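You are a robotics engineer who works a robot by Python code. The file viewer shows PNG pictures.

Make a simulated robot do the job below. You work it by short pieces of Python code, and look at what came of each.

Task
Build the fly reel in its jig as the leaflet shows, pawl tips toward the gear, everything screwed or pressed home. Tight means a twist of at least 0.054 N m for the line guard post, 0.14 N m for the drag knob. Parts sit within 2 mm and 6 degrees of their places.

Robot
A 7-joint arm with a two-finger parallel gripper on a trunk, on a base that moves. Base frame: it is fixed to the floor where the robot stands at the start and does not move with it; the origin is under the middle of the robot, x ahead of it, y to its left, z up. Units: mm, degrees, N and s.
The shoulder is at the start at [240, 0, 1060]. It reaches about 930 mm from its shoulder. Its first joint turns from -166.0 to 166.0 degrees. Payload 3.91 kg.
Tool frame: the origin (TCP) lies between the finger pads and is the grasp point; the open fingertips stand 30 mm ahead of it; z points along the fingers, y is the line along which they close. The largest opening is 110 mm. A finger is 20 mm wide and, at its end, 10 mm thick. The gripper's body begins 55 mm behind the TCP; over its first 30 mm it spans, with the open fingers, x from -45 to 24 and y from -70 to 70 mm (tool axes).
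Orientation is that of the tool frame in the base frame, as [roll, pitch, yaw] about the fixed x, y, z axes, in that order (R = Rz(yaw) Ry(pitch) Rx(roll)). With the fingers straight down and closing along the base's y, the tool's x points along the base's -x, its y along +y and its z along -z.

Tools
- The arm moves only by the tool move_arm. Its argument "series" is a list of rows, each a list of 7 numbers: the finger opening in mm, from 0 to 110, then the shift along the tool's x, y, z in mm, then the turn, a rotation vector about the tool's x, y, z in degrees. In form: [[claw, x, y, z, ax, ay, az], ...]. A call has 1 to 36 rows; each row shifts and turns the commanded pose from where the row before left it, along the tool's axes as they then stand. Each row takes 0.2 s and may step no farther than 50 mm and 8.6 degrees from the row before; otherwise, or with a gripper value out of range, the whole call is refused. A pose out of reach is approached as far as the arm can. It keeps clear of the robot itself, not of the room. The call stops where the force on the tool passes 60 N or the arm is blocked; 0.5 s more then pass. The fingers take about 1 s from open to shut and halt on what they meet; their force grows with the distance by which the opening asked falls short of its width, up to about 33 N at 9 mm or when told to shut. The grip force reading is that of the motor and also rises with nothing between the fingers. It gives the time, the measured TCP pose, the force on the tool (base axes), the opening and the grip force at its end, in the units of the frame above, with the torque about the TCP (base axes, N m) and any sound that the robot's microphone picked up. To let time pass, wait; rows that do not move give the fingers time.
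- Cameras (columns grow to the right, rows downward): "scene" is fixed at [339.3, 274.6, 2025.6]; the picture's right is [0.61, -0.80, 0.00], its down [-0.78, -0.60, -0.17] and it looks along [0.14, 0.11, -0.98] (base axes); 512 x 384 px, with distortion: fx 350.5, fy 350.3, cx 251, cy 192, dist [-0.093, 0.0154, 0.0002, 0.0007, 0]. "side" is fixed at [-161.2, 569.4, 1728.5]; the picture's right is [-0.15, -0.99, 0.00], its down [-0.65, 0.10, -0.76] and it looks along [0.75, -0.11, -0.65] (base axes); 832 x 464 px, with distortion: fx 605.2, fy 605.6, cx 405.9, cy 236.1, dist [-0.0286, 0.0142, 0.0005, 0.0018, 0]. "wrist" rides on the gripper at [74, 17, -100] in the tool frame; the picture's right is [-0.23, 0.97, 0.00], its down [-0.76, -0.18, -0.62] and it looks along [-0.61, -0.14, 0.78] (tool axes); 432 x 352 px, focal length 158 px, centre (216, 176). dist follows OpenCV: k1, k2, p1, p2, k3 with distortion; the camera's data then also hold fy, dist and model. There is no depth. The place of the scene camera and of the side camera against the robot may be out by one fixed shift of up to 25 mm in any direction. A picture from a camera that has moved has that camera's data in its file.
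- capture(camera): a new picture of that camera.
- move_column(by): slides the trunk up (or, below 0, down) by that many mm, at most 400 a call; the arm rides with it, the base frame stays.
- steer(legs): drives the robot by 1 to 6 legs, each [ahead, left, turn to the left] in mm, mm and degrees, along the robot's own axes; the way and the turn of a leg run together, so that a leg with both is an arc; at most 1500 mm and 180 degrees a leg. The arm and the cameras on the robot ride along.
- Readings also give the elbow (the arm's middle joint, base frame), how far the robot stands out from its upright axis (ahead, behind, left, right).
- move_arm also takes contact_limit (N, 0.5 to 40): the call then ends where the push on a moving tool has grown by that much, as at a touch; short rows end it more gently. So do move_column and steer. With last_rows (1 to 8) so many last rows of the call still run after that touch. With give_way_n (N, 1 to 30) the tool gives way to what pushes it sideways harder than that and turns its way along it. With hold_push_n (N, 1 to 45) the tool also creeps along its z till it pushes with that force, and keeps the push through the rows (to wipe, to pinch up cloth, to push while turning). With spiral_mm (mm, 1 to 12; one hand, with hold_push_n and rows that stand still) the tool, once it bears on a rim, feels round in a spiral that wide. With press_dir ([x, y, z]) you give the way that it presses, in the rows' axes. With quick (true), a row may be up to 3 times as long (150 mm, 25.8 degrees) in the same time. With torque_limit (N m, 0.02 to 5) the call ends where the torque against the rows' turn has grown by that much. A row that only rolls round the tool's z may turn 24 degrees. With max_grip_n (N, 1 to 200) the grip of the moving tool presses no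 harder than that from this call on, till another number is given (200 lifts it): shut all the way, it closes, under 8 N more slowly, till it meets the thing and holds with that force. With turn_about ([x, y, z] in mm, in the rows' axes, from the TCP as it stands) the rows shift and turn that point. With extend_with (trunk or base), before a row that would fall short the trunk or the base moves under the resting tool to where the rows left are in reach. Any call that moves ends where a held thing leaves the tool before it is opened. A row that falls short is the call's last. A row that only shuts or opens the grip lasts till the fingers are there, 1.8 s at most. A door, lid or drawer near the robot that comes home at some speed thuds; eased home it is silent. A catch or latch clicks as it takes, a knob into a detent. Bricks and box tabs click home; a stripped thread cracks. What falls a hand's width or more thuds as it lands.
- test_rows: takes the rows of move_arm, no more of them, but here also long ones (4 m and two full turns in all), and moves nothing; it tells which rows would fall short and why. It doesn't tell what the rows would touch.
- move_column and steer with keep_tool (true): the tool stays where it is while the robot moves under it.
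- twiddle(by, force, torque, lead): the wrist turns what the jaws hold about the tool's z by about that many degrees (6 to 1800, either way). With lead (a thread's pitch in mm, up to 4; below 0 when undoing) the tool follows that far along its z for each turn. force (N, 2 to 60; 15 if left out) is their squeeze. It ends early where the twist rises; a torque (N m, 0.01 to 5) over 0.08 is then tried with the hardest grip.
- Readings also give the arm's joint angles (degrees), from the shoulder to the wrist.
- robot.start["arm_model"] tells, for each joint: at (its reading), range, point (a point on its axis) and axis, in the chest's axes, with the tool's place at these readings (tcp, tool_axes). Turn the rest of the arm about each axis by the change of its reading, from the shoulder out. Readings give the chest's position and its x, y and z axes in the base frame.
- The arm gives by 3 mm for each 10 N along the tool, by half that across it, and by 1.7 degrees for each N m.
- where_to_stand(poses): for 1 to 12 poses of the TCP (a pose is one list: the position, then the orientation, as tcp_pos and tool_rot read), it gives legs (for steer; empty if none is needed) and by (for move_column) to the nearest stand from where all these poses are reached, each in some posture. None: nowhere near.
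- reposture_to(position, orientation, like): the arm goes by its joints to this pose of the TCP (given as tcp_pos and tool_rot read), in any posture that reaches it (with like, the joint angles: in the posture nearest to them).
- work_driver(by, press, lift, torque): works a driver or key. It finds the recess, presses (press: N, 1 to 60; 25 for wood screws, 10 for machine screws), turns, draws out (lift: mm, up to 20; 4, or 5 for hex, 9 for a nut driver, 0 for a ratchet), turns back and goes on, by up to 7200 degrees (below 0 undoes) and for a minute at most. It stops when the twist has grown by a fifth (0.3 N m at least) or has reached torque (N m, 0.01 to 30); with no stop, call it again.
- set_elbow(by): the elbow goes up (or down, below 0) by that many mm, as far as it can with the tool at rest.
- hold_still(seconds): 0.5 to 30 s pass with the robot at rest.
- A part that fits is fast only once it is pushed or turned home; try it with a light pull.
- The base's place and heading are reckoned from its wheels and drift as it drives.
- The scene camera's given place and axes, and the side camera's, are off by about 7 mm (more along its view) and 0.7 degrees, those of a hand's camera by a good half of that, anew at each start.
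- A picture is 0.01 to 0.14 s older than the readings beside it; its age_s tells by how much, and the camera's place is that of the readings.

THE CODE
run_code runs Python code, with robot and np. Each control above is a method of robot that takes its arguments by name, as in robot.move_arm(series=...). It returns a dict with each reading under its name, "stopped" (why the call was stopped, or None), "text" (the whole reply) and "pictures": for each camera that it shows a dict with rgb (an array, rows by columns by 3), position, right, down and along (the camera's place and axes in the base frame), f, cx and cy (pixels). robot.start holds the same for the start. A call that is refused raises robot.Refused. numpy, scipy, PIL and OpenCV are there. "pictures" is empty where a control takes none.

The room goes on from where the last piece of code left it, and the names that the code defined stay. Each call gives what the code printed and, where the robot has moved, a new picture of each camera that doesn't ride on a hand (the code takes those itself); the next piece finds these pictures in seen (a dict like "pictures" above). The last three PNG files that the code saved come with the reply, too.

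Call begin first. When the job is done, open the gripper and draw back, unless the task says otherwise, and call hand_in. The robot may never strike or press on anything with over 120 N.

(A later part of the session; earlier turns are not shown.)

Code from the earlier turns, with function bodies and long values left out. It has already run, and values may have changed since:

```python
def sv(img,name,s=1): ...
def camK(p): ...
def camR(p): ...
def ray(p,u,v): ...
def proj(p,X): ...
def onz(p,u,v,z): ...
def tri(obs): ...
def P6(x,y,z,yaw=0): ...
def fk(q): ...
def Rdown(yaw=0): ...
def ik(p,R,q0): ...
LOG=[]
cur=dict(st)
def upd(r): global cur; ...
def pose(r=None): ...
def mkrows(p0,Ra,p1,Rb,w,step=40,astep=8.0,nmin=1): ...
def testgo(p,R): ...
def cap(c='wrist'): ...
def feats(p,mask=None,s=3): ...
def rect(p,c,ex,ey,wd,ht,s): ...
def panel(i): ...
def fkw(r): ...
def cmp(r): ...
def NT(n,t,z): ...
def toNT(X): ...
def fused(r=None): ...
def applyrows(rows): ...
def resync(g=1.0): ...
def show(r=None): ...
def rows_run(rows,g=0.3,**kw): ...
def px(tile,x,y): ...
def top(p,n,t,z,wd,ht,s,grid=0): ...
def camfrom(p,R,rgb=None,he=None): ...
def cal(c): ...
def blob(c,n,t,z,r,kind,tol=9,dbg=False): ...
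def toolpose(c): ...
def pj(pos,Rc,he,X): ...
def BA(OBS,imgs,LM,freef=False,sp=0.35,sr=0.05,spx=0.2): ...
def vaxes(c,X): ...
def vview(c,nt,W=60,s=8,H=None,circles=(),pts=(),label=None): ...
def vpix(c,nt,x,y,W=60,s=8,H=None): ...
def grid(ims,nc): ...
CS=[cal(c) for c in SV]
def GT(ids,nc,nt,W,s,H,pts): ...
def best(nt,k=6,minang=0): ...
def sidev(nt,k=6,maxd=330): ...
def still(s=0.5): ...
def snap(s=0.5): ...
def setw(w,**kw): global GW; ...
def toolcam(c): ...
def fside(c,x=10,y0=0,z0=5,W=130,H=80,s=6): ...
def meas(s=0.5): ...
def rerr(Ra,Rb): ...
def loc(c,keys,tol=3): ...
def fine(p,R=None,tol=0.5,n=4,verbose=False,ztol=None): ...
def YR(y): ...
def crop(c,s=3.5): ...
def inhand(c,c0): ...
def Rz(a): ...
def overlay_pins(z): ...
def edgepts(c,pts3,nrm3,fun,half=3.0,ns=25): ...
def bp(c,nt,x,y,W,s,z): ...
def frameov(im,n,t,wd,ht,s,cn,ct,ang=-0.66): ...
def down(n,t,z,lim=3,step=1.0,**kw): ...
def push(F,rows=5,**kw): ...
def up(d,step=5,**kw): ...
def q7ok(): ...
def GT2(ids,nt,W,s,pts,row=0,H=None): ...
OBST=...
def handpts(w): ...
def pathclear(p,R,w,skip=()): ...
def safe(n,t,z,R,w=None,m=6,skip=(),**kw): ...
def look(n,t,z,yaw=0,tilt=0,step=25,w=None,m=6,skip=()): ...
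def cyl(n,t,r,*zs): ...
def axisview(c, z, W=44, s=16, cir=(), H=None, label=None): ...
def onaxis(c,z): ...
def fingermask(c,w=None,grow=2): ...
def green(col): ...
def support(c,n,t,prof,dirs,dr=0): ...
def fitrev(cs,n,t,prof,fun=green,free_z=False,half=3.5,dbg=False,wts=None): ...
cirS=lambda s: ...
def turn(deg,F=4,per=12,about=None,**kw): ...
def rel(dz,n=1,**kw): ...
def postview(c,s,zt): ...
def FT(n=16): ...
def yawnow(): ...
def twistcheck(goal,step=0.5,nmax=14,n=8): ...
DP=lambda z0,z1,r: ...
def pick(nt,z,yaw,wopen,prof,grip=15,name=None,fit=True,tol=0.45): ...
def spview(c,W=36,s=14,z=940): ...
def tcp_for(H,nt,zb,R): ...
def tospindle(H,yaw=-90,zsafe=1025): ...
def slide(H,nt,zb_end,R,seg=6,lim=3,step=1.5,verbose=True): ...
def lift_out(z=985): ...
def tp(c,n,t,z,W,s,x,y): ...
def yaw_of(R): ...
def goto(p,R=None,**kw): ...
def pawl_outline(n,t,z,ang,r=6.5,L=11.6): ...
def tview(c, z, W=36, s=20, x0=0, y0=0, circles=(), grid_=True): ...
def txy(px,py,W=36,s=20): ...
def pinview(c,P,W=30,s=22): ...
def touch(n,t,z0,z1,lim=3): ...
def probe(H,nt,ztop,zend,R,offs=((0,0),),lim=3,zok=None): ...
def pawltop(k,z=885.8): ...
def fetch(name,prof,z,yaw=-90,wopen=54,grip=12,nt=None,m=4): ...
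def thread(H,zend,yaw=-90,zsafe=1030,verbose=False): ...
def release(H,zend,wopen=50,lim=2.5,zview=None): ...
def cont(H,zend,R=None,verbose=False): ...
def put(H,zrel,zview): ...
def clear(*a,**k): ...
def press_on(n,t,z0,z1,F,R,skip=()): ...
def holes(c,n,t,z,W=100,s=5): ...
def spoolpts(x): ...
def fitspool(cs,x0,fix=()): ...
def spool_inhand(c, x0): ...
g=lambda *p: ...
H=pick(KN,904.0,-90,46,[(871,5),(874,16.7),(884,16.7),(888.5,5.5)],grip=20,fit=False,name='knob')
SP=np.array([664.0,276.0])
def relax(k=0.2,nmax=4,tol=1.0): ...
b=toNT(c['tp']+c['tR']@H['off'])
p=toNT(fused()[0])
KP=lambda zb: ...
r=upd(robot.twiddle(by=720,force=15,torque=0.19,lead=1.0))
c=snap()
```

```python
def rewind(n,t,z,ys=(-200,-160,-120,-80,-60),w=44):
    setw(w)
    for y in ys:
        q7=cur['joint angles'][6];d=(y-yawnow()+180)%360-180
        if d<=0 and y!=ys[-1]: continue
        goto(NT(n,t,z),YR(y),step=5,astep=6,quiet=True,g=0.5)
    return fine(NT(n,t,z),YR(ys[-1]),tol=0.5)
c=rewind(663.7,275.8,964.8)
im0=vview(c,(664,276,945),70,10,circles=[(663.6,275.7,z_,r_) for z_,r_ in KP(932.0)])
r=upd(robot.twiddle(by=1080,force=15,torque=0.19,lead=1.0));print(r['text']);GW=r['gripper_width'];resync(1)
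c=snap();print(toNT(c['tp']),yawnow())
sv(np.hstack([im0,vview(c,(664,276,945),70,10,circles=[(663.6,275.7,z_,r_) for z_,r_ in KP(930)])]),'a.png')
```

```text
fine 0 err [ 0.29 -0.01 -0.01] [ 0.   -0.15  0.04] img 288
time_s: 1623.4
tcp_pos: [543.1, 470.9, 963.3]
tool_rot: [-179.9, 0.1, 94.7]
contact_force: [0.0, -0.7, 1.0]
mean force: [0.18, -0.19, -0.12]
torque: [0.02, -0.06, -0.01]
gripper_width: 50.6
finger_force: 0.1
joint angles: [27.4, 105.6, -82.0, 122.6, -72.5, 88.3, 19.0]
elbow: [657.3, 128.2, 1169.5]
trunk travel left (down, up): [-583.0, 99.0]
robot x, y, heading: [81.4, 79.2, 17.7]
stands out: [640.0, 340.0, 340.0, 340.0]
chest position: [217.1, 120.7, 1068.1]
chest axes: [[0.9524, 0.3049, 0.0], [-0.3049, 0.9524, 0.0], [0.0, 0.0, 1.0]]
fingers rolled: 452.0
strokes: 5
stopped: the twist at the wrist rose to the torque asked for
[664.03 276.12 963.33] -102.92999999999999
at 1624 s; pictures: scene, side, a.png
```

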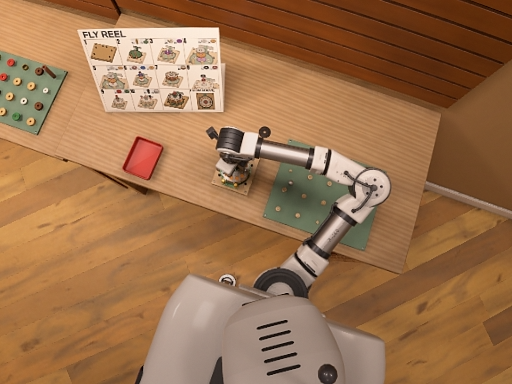

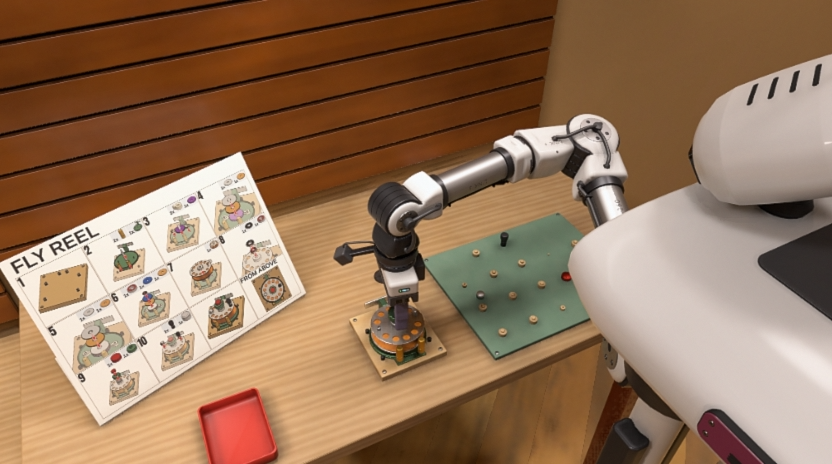

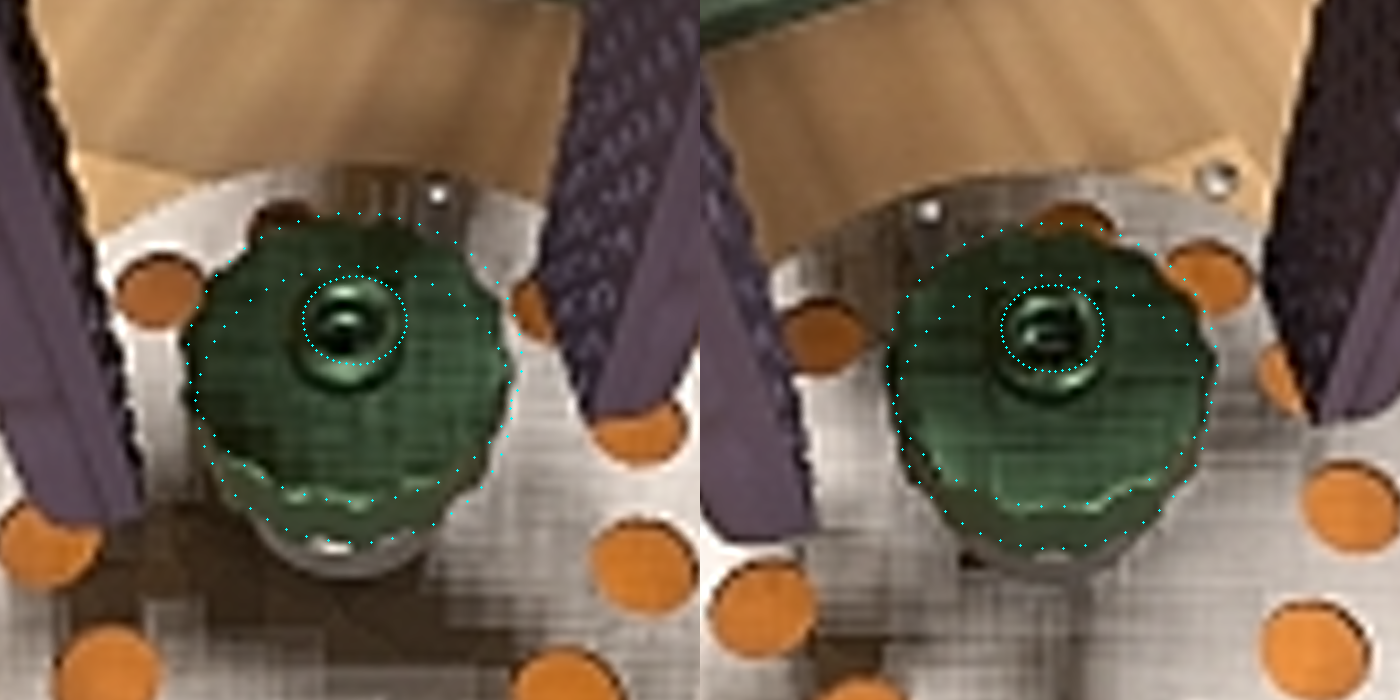

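```python
setw(44)
c=fine(NT(663.8,275.8,962.8),YR(-90),tol=0.5)
twistcheck(0.19,step=0.5,nmax=14,n=8)
print(FT(16));show()
```

```text
fine 1 err [ 0.26  0.34 -0.02] [-0.22  0.06  0.07] img 290
   0 [ 0.05 -0.05  0.12] Tz -0.013 turned 0.5
   1 [-0.41  0.43  0.12] Tz 0.054 turned 0.9
   2 [-0.12 -0.11  0.04] Tz 0.088 turned 1.4
   3 [ 0.06  0.05 -0.24] Tz 0.075 turned 2.0
   4 [-1.3   1.25 -0.07] Tz 0.062 turned 2.3
   5 [-0.22  0.4  -0.45] Tz 0.024 turned 2.8
   6 [-0.68 -0.25  0.15] Tz 0.064 turned 3.3
   7 [-0.5  -0.2   0.19] Tz 0.050 turned 3.8
   8 [-0.42  0.05  0.12] Tz 0.019 turned 4.7
   9 [-0.31  0.1   0.09] Tz 0.023 turned 5.2
   10 [1.61 1.21 0.23] Tz 0.013 turned 5.5
   11 [0.14 0.2  0.09] Tz -0.006 turned 6.0
   12 [-0.11 -0.45 -0.39] Tz -0.010 turned 6.4
   13 [2.35 1.24 0.24] Tz -0.018 turned 7.1
(array([ 1.74,  0.89, -0.03]), array([ 0.04, -0.07, -0.02]), array([0.02, 0.02, 0.02]))
t 1679.8 NT [662.82 275.6  963.05] rot [179.9, 0.0, 100.6] F [2.3, 0.3, -0.2] T [0.03, -0.06, -0.02] w 32.6 gf 30.2 q [28, 105, -82, 123, -73, 89, 14] ez 1165.4 stop None
at 1680 s; pictures: scene, side
```

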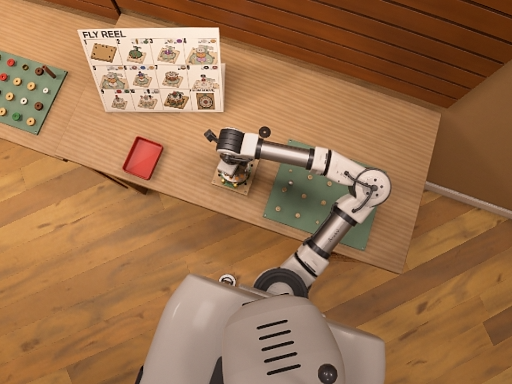

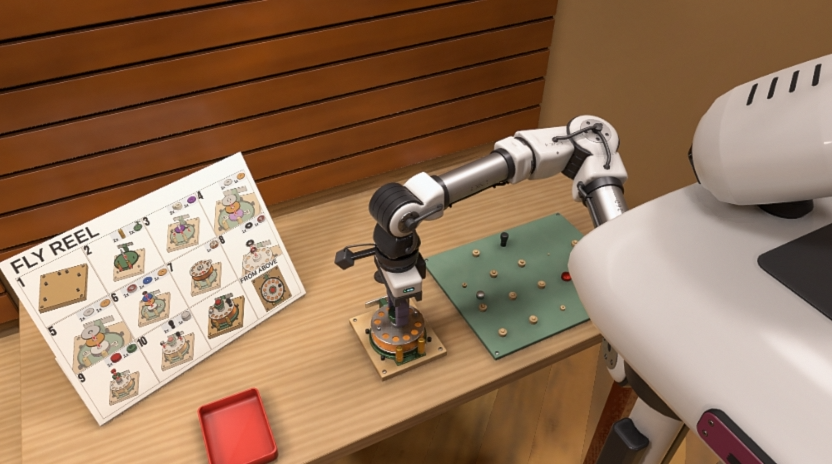

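```python
cA=snap();y0=yawnow()
for i in range(12):
    upd(robot.move_arm(series=[[0,0,0,0,0,0,1.0]]));F,T,sd=FT(8);print('  ',i,F,'Tz %.3f'%(T[2]),'turned',round(y0-yawnow(),1),cur['gripper_width'])
    if T[2]>0.17: break
cB=snap()
sv(np.hstack([vview(k,(664,276,935),130,6) for k in (c,cA,cB)]),'a.png')
sv(np.hstack([tview(k,20,W=50,s=12) for k in (c,cA,cB)]),'b.png')
```

```text
0 [ 0.61 -1.34 -0.09] Tz -0.134 turned 1.1 32.1
   1 [-0.04 -0.25 -0.76] Tz -0.044 turned 1.8 32.2
   2 [ 0.3  -0.19 -0.18] Tz -0.005 turned 2.7 32.2
   3 [ 0.24  0.49 -0.09] Tz 0.040 turned 3.8 32.2
   4 [ 1.98  1.95 -0.06] Tz 0.154 turned 4.7 31.9
   5 [0.44 1.04 0.01] Tz 0.266 turned 5.5 31.9
at 1699 s; pictures: scene, side, b.png
```

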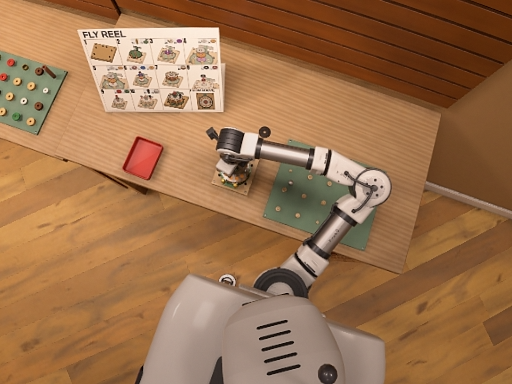

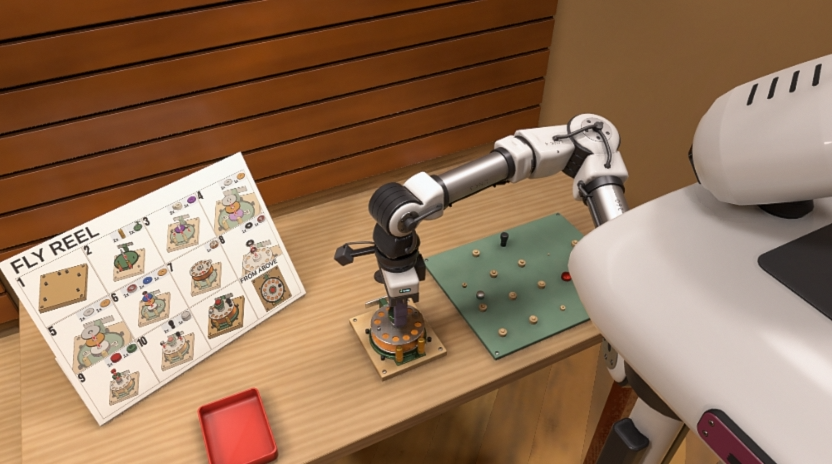

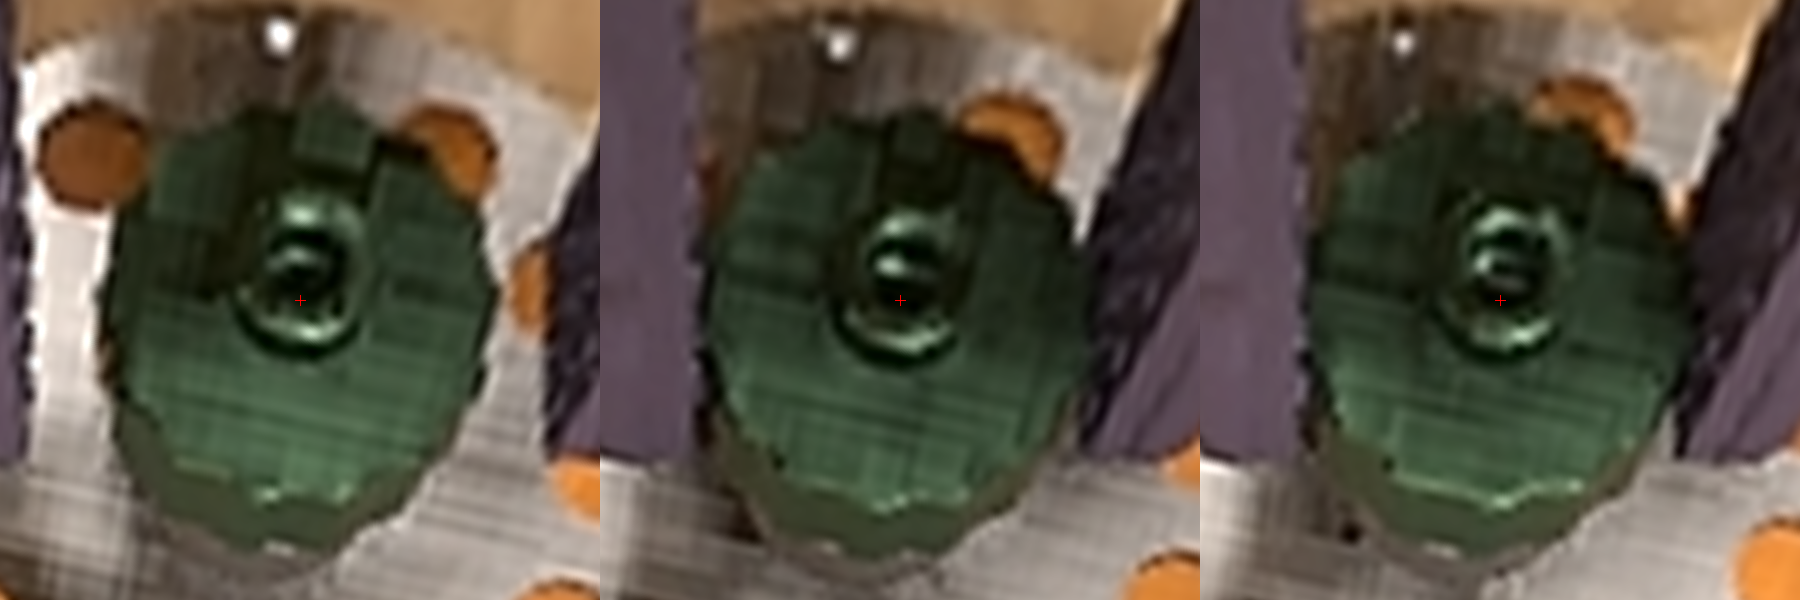

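```python
print(FT(10))
upd(robot.move_arm(series=[[0,0,0,0,0,0,-1.0]]));print(FT(8))
upd(robot.move_arm(series=[[0,0,0,0,0,0,-0.8]]));print(FT(8))
resync(1);setw(46);print(FT(8))
lift_out(1000)
OBST['knob']=(663.7,275.8,17.5,949)
i1=look(664,276,990,-90,w=46);i2=look(664,276,990,0);i3=look(664,276,990,-180)
x=fitspool([CS[i] for i in (i1,i2,i3)],[664,276,914.3,-90.5,35.95])
sv(np.hstack([vview(CS[i],(664,276,930),120,5) for i in (i1,i2,i3)]),'a.png')
```

```text
(array([ 0.94,  1.04, -0.27]), array([-0.01,  0.03,  0.22]), array([0.01, 0.02, 0.02]))
(array([-0.12,  0.17,  0.04]), array([-0.01,  0.01, -0.07]), array([0.02, 0.01, 0.02]))
(array([ 0.76, -0.14, -0.05]), array([-0.01, -0.01, -0.08]), array([0.02, 0.02, 0.01]))
(array([-0.05,  0.24,  0.1 ]), array([ 0.01,  0.02, -0.01]), array([0.03, 0.02, 0.03]))
293 (664, 276, 990, -90) [ 28. 106. -77. 121. -69.  92.   6.] 1167.8
294 (664, 276, 990, 0) [ 26. 102. -75. 121. -72.  96. -83.] 1145.1
295 (664, 276, 990, -180) [ 28. 110. -79. 121. -68.  88.  94.] 1190.2
spool [663.18 276.76 915.8  -90.98  35.78] [9, 6, 3] rms 0.49
at 1727 s; pictures: scene, side, a.png
```

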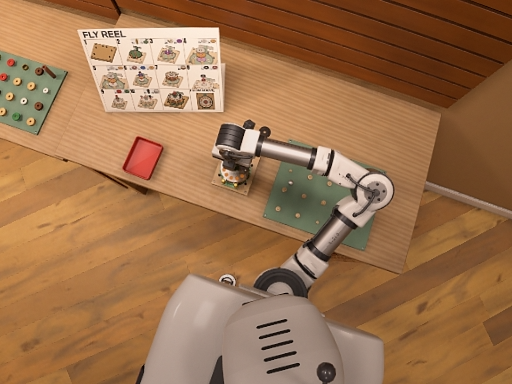

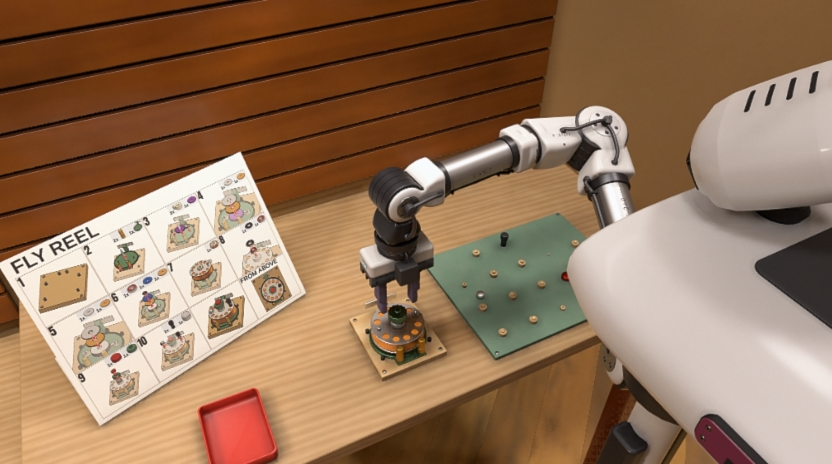

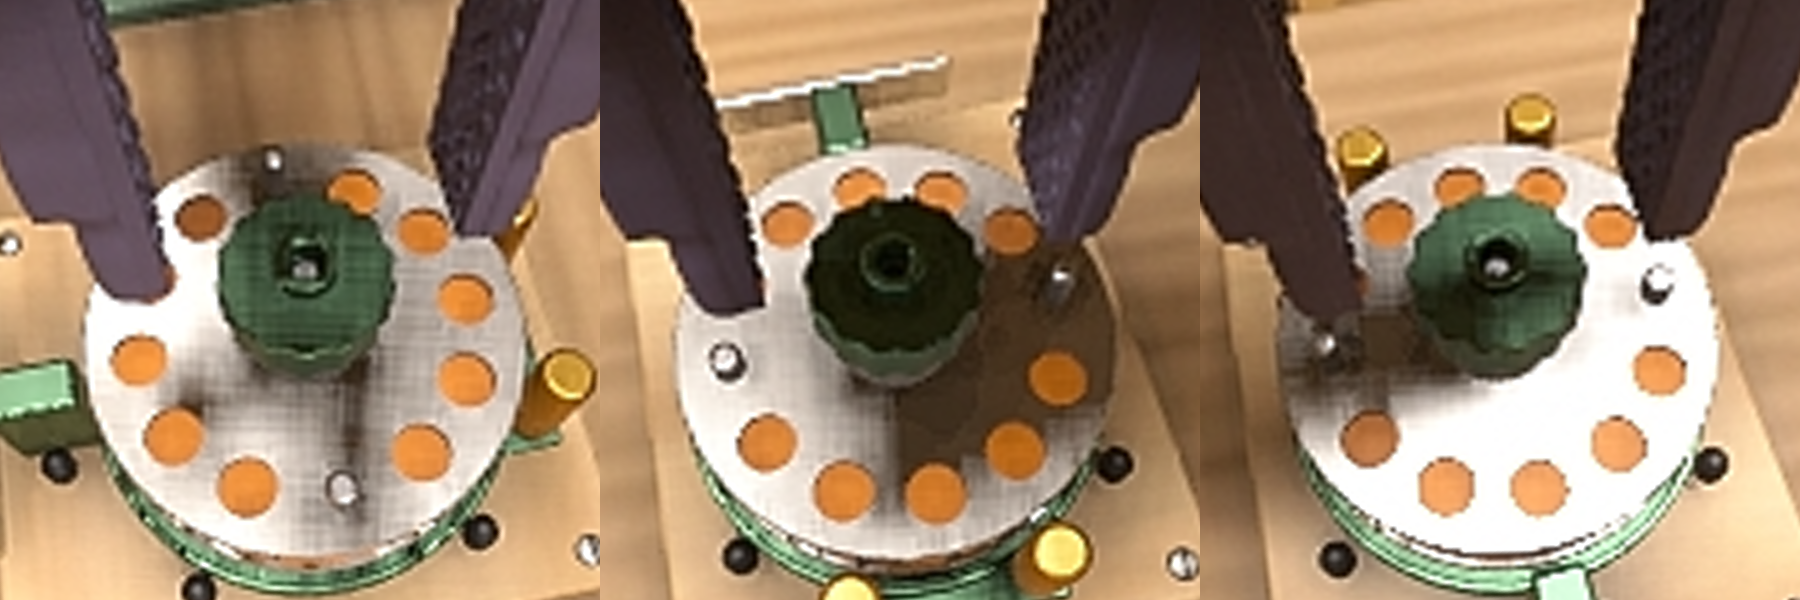

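```python
keys=set()
for l in LOG: keys|=set(l.keys())
print(keys)
for l in LOG:
    for k in l:
        if 'sound' in k or 'heard' in k: print(l['time_s'],k,l[k])
ids=[look(664,276,985,y,w=100) for y in (-180,-90,0,60)]
for i in ids: fitspool([CS[i]],[664,276,914.3,-90.5,35.95],fix=(4,))
x=fitspool([CS[i] for i in ids],[664,276,914.3,-90.5,35.95])
sv(np.vstack([np.hstack([vview(CS[i],(x[0],x[1],942),50,14,circles=[(x[0],x[1],z_,r_) for z_,r_ in [(933,16.7),(943,16.7),(947.5,5)]]) for i in ids[k:k+2]]) for k in (0,2)]),'a.png')
```

```text
{'stopped in row 16', 'elbow', 'chest position', 'tool_rot', 'robot x, y, heading', 'finger_force', 'trunk travel left (down, up)', 'fingers rolled', 'stopped in row 4', 'stopped in row 14', 'stopped in row 6', 'time_s', 'stopped in row 2', 'contact_force', 'stopped in row 10', 'stopped', 'stopped in row 18', 'strokes', 'joint angles', 'stopped in row 12', 'torque', 'out of reach, approached as far as the arm can', 'stopped in row 13', 'mean force', 'stopped in row 5', 'chest axes', 'tcp_pos', 'the tool went since the first touch', 'stands out', "joints allow a turn about the tool's z of", 'text', 'stopped in row 3', 'stopped in row 7', 'gripper_width'}
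296 (664, 276, 985, -180) [ 28. 110. -80. 122. -68.  88.  95.] 1189.2
297 (664, 276, 985, -90) [ 26. 101. -75. 121. -73.  96.   8.] 1142.2
298 (664, 276, 985, 0) [ 26.  98. -74. 122. -74.  99. -82.] 1121.5
299 (664, 276, 985, 60) [  26.   99.  -74.  121.  -74.   99. -142.] 1123.4
spool [663.24 275.82 913.84 -91.17  35.95] [4] rms 0.13
spool [663.32 275.61 914.4  -91.11  35.95] [10] rms 0.11
spool [663.87 276.25 913.15 -91.08  35.95] [7] rms 0.35
spool [662.46 275.95 914.61 -91.13  35.95] [5] rms 0.1
spool [663.23 275.83 914.33 -91.27  35.88] [4, 10, 7, 5] rms 0.36
at 1741 s; pictures: scene, side, a.png
```

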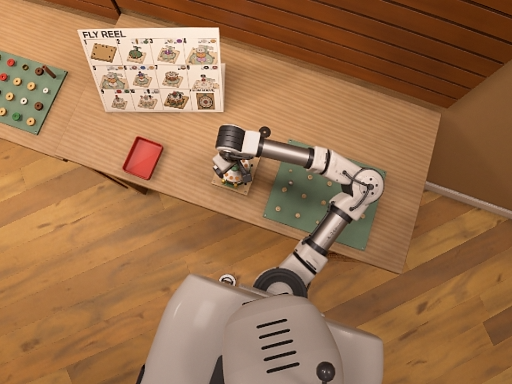

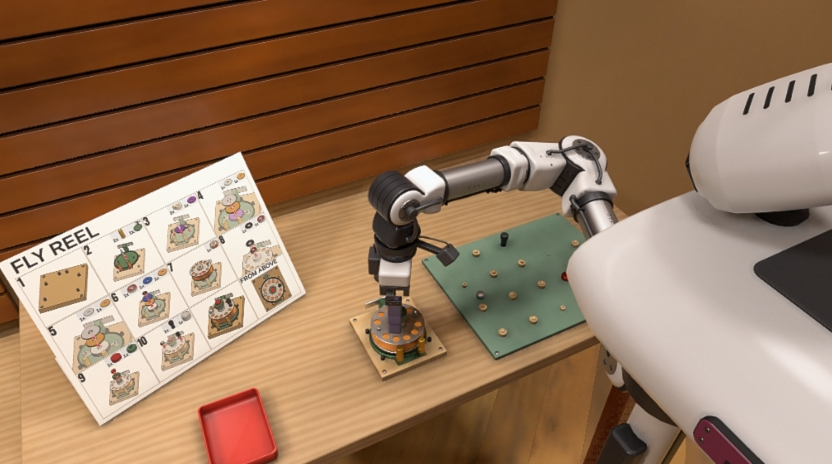

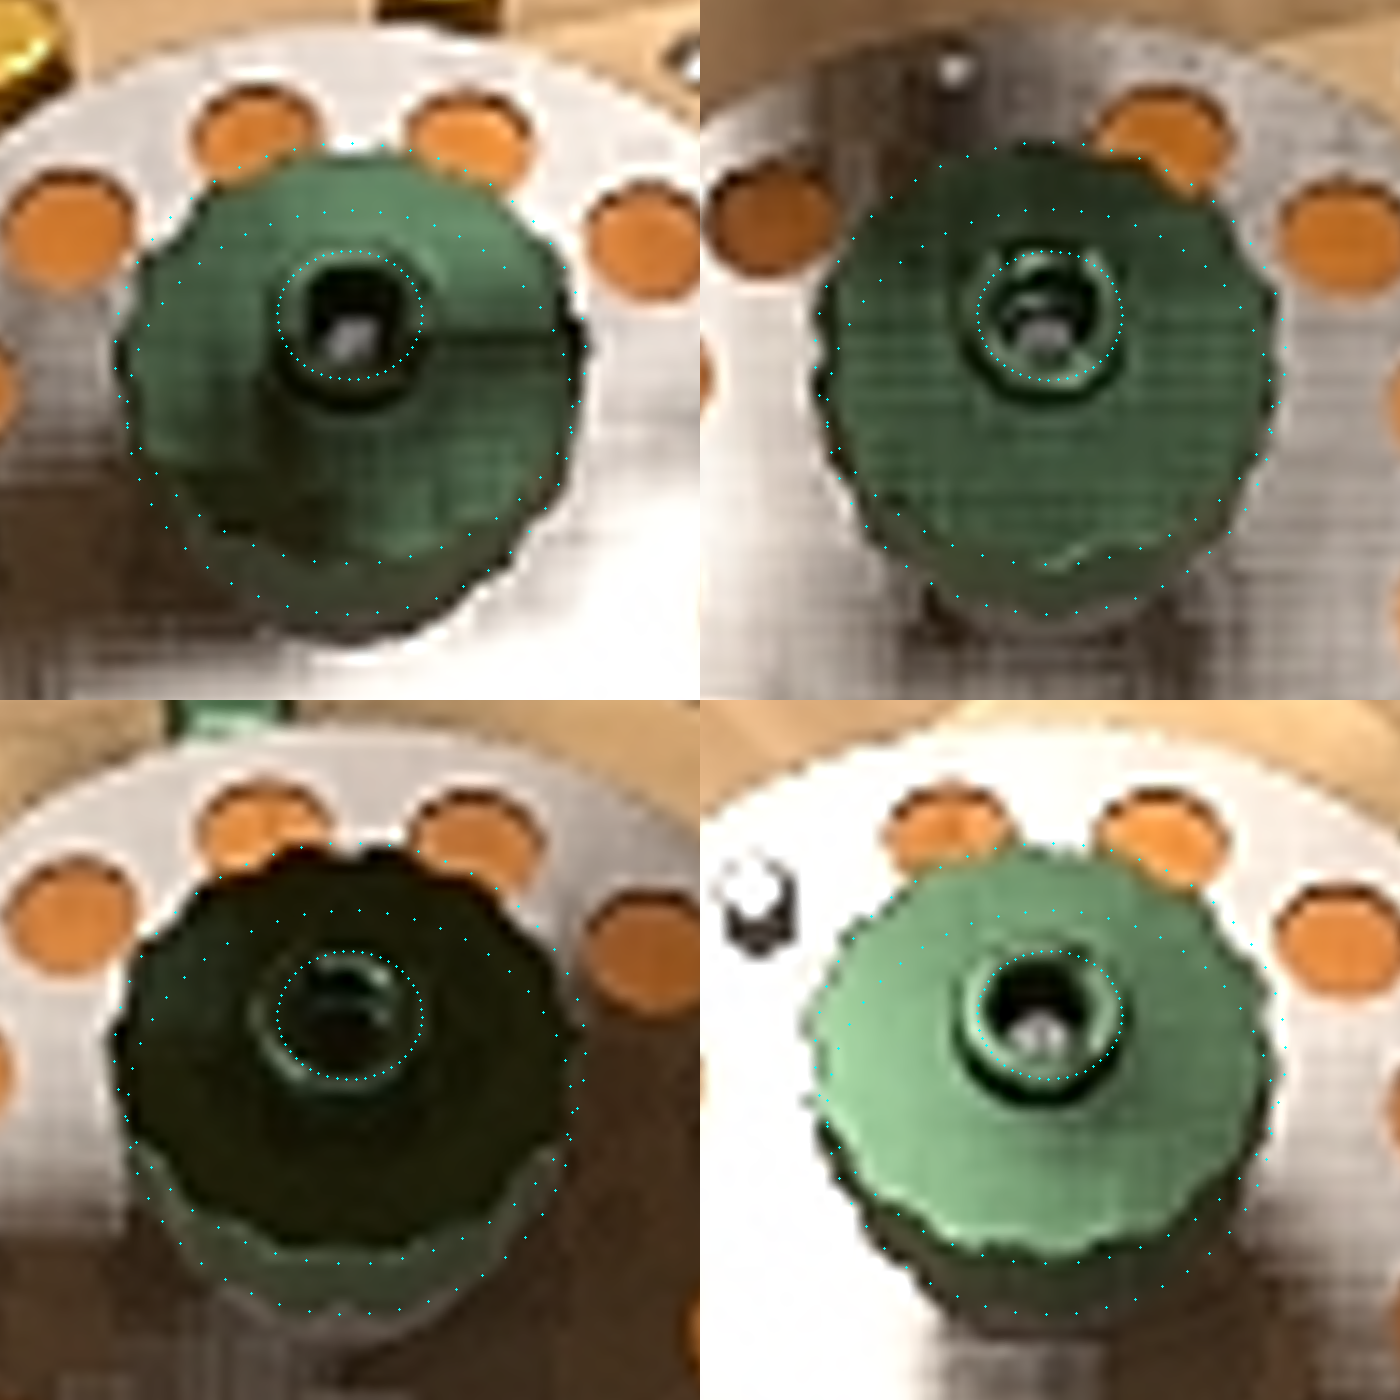

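```python
KN=np.array([663.4,276.1])
safe(664,276,1010,YR(0),w=60);safe(646,-92,1000,YR(0))
ids=[look(646,-92,930,y,w=60) for y in (0,-90,-180)]
sv(np.hstack([vview(CS[i],(646.2,-92.3,876),40,15,circles=[(646.2,-92.3,871,10.5),(646.2,-92.3,879,10.5)]) for i in ids]),'a.png')
sv(np.hstack([vview(CS[i],(646.2,-92.3,876),40,15) for i in ids]),'b.png');idsR=ids
```

```text
300 (646, -92, 930, 0) [  93.   97.  -80.  135.  -78.   92. -136.] 1117.7
301 (646, -92, 930, -90) [ 94. 108. -83. 135. -73.  82. -49.] 1171.6
302 (646, -92, 930, -180) [ 94. 108. -84. 135. -72.  81.  41.] 1179.7
at 1757 s; pictures: scene, side, a.png, b.png
```

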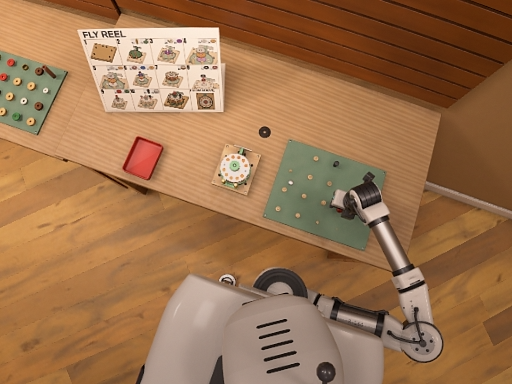

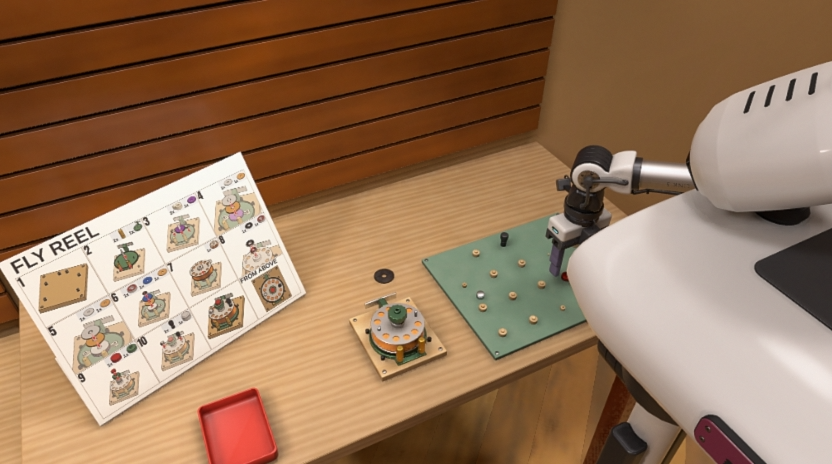

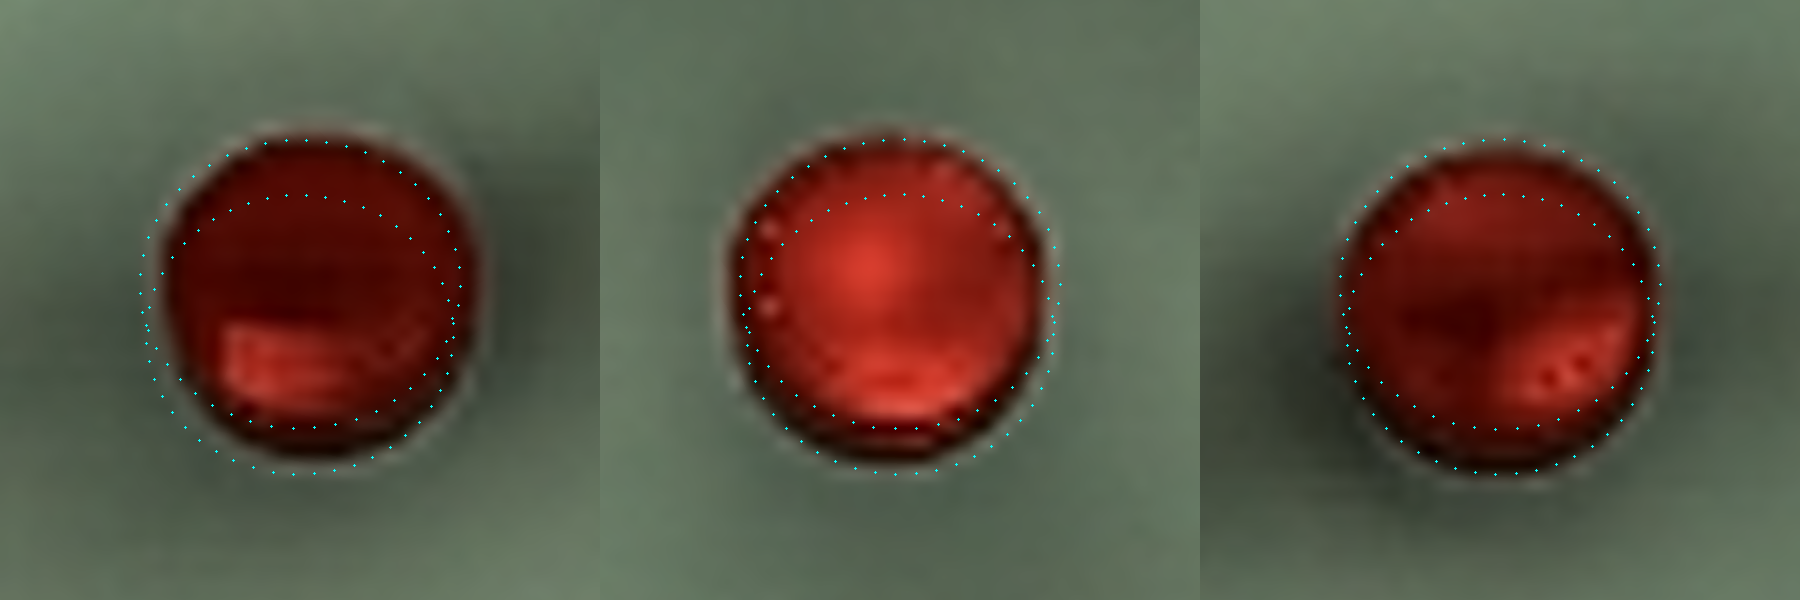

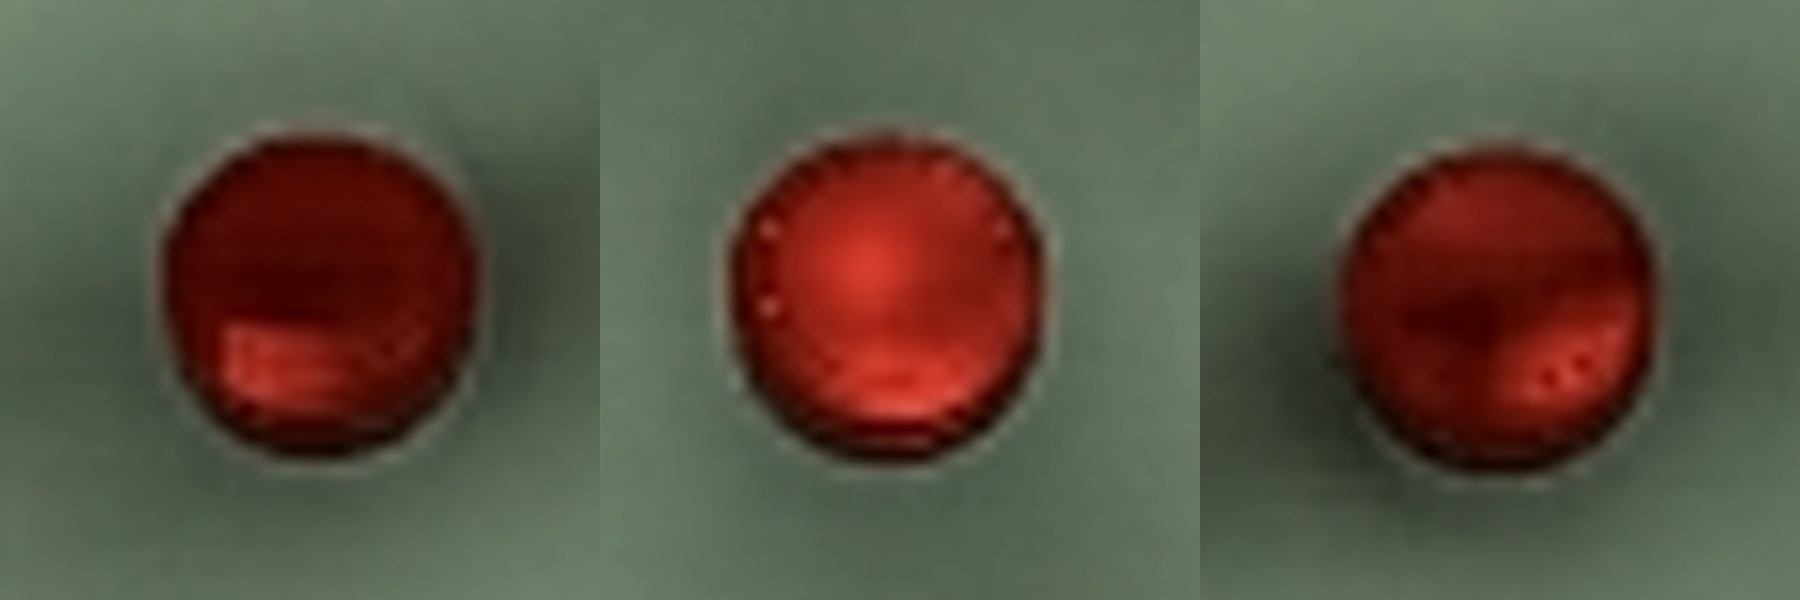

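```python
CP=[(871,10.5),(878,10.5)]
for i in idsR: fitrev(CS[i],646.8,-92.8,CP)
safe(646.8,-92.8,930,YR(-90),w=36)
c1=fine(NT(646.8,-92.8,914),YR(-90),tol=0.6);x=fitrev(c1,646.8,-92.8,CP)
print(clear(NT(x[0],x[1],901.6),YR(-90),36,skip=('red',)))
Hc=pick(x,901.6,-90,36,CP,grip=25,name='red');print(Hc['off'],Hc['q'])
```

```text
fit [647.21 -94.01   1.35   0.  ] n [48] rms 0.15
fit [646.75 -93.63   1.25   0.  ] n [48] rms 0.12
fit [646.04 -92.33   1.34  -0.  ] n [48] rms 0.14
fine 0 err [-0.1   0.43 -0.45] [ 0.02  0.1  -0.11] img 303
fit [646.54 -93.92   1.29   0.  ] n [48] rms 0.13
(58.0, 'pawl1')
fine 1 err [0.36 0.02 0.37] [ 0.08  0.09 -0.07] img 304
fit [646.28 -93.71   1.24   0.  ] n [40] rms 0.18
offset in tool [ 0.13 -0.6  30.97]
t 1766.4 NT [646.63 -93.67 902.23] rot [-179.9, 0.0, 107.5] F [0.8, -0.2, -0.3] T [-0.04, 0.02, 0.04] w 19.8 gf 22.3 q [93, 96, -84, 136, -81, 90, -47] ez 1102.1 stop None
t 1769.2 NT [646.4  -93.36 942.69] rot [-179.9, 0.0, 107.5] F [0.5, -0.4, -0.5] T [-0.03, -0.02, 0.0] w 19.8 gf 22.3 q [93, 99, -78, 134, -75, 92, -47] ez 1123.7 stop None
[ 0.13  0.   30.97] [646.87 -93.71 871.  ]
at 1769 s; pictures: scene, side, a.png
```

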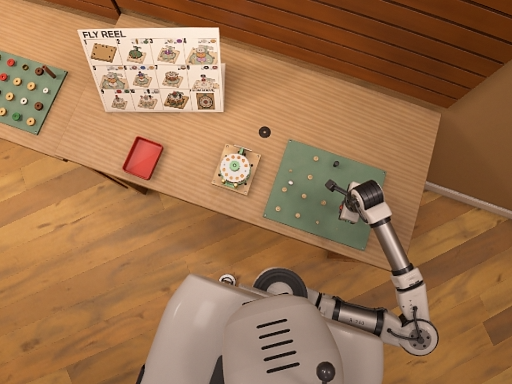

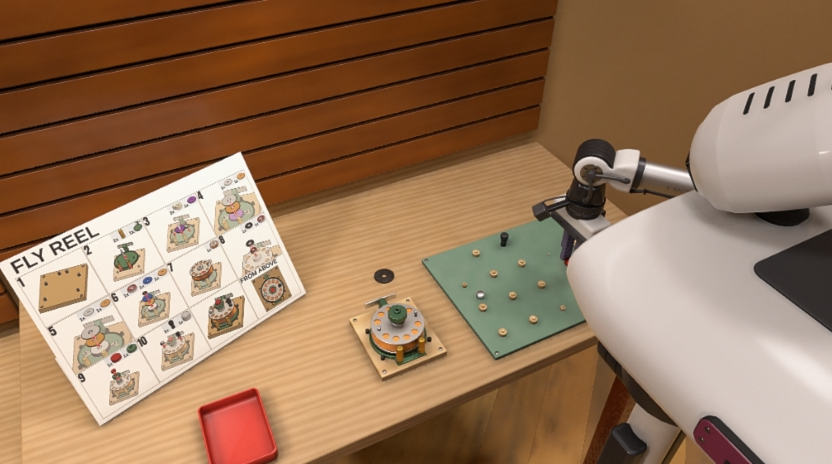

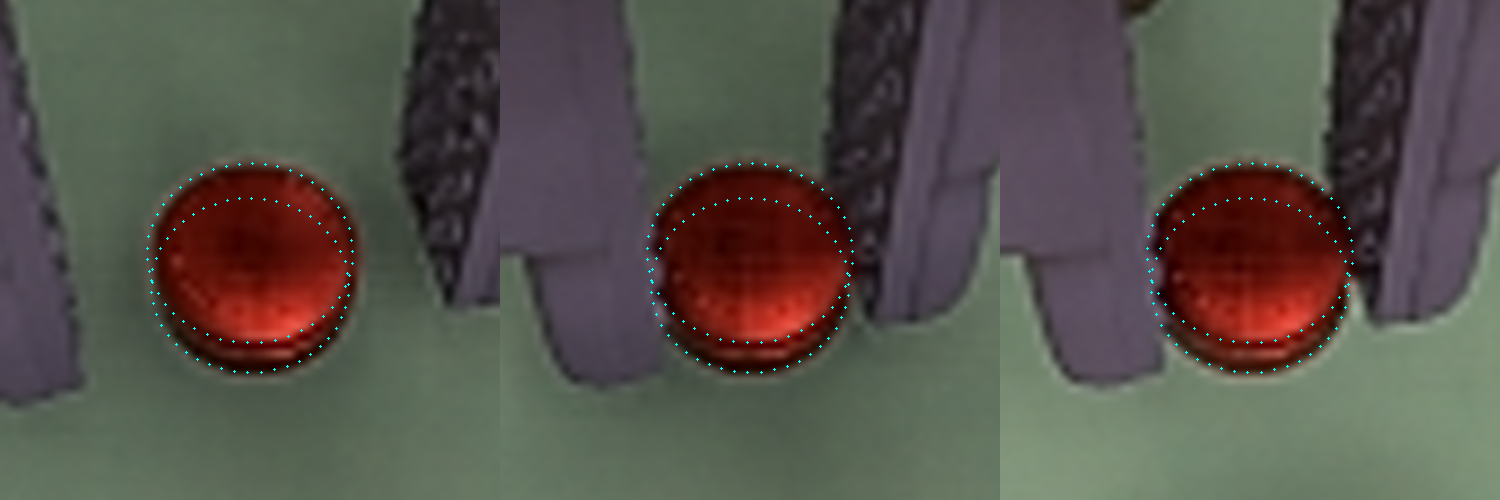

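```python
R=YR(-90)
safe(646,-93,1025,R);safe(KN[0],KN[1],1025,R)
c=fine(tcp_for(Hc,KN,985,R),R,tol=0.6)
b=toNT(c['tp']+c['tR']@Hc['off']);print(b)
sv(vview(c,(KN[0],KN[1],955),60,14,circles=[(KN[0],KN[1],947.5,5.5),(KN[0],KN[1],947.5,3.4),(KN[0],KN[1],943,16.7),(b[0],b[1],b[2],10.5),(b[0],b[1],b[2]+7,10.5)]),'a.png')
```

```text
fine 1 err [-0.33 -0.27 -0.32] [ 0.05  0.08 -0.09] img 307
[663.04 275.87 984.68]
at 1776 s; pictures: scene, side, a.png
```

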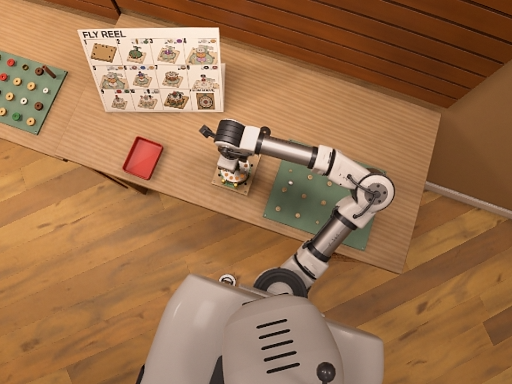

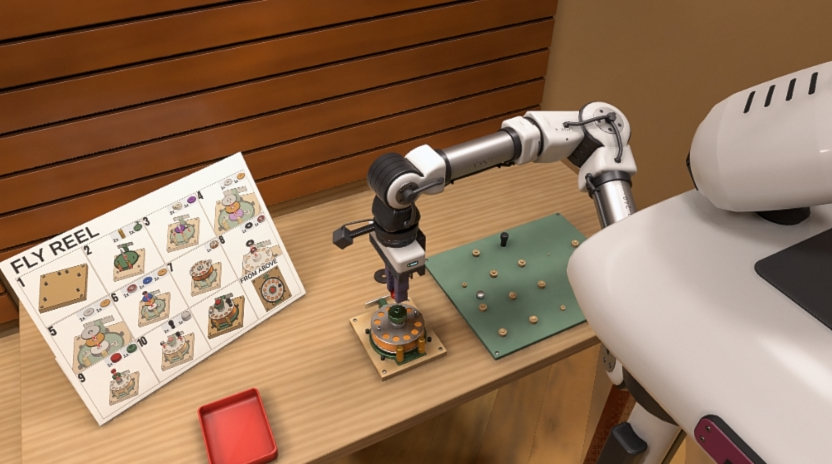

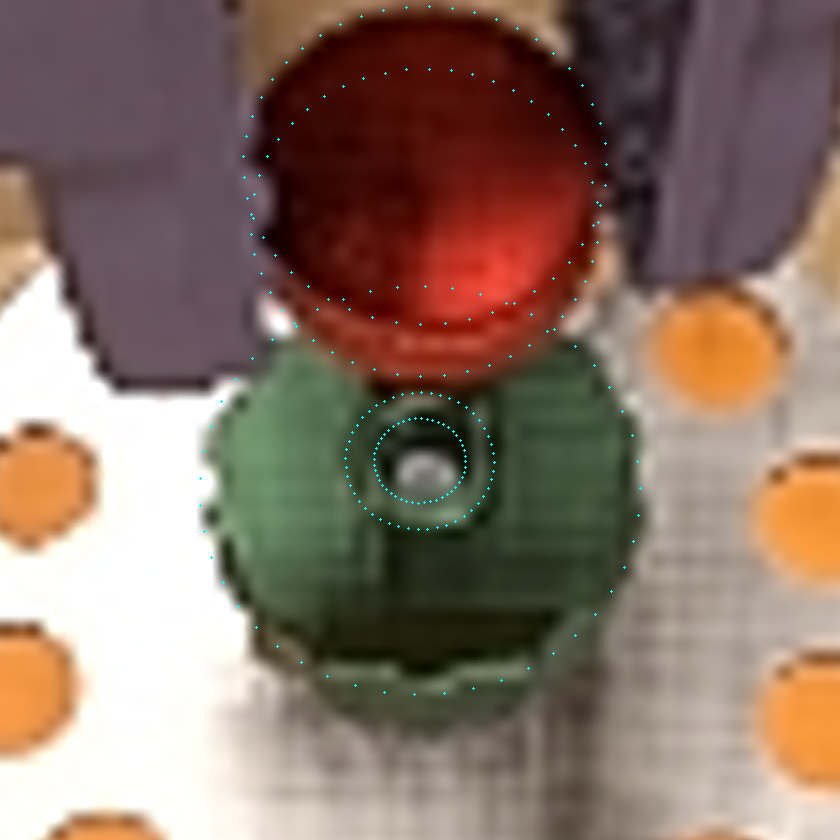

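```python
aim=np.array([663.15,275.7])
goto(tcp_for(Hc,aim,954,R),R,step=6,quiet=True)
c=fine(tcp_for(Hc,aim,950,R),R,tol=0.35,n=4)
b,stp=slide(Hc,aim,940,R,seg=2.5,lim=3,step=0.5)
c=snap();b=toNT(c['tp']+c['tR']@Hc['off']);print(b);show()
sv(vview(c,(KN[0],KN[1],948),60,14,circles=[(KN[0],KN[1],943,16.7),(b[0],b[1],b[2],10.5),(b[0],b[1],b[2]+7,10.5)]),'a.png')
```

```text
fine 4 err [-0.61 -0.76 -1.29] [ 0.03  0.08 -0.04] img 308
   bottom [663.76 275.18 947.56] F [0.0, -0.9, 1.0] 
   bottom [663.77 275.3  947.48] F [-0.6, 0.0, 0.8] STOP
[664.65 275.61 947.7 ]
t 1786.1 NT [664.48 275.45 978.81] rot [-179.9, 0.1, 107.6] F [-1.2, -0.7, 1.4] T [-0.01, 0.04, 0.0] w 20.1 gf 22.6 q [28, 108, -80, 122, -69, 88, 5] ez 1180.0 stop None
at 1786 s; pictures: scene, side, a.png
```

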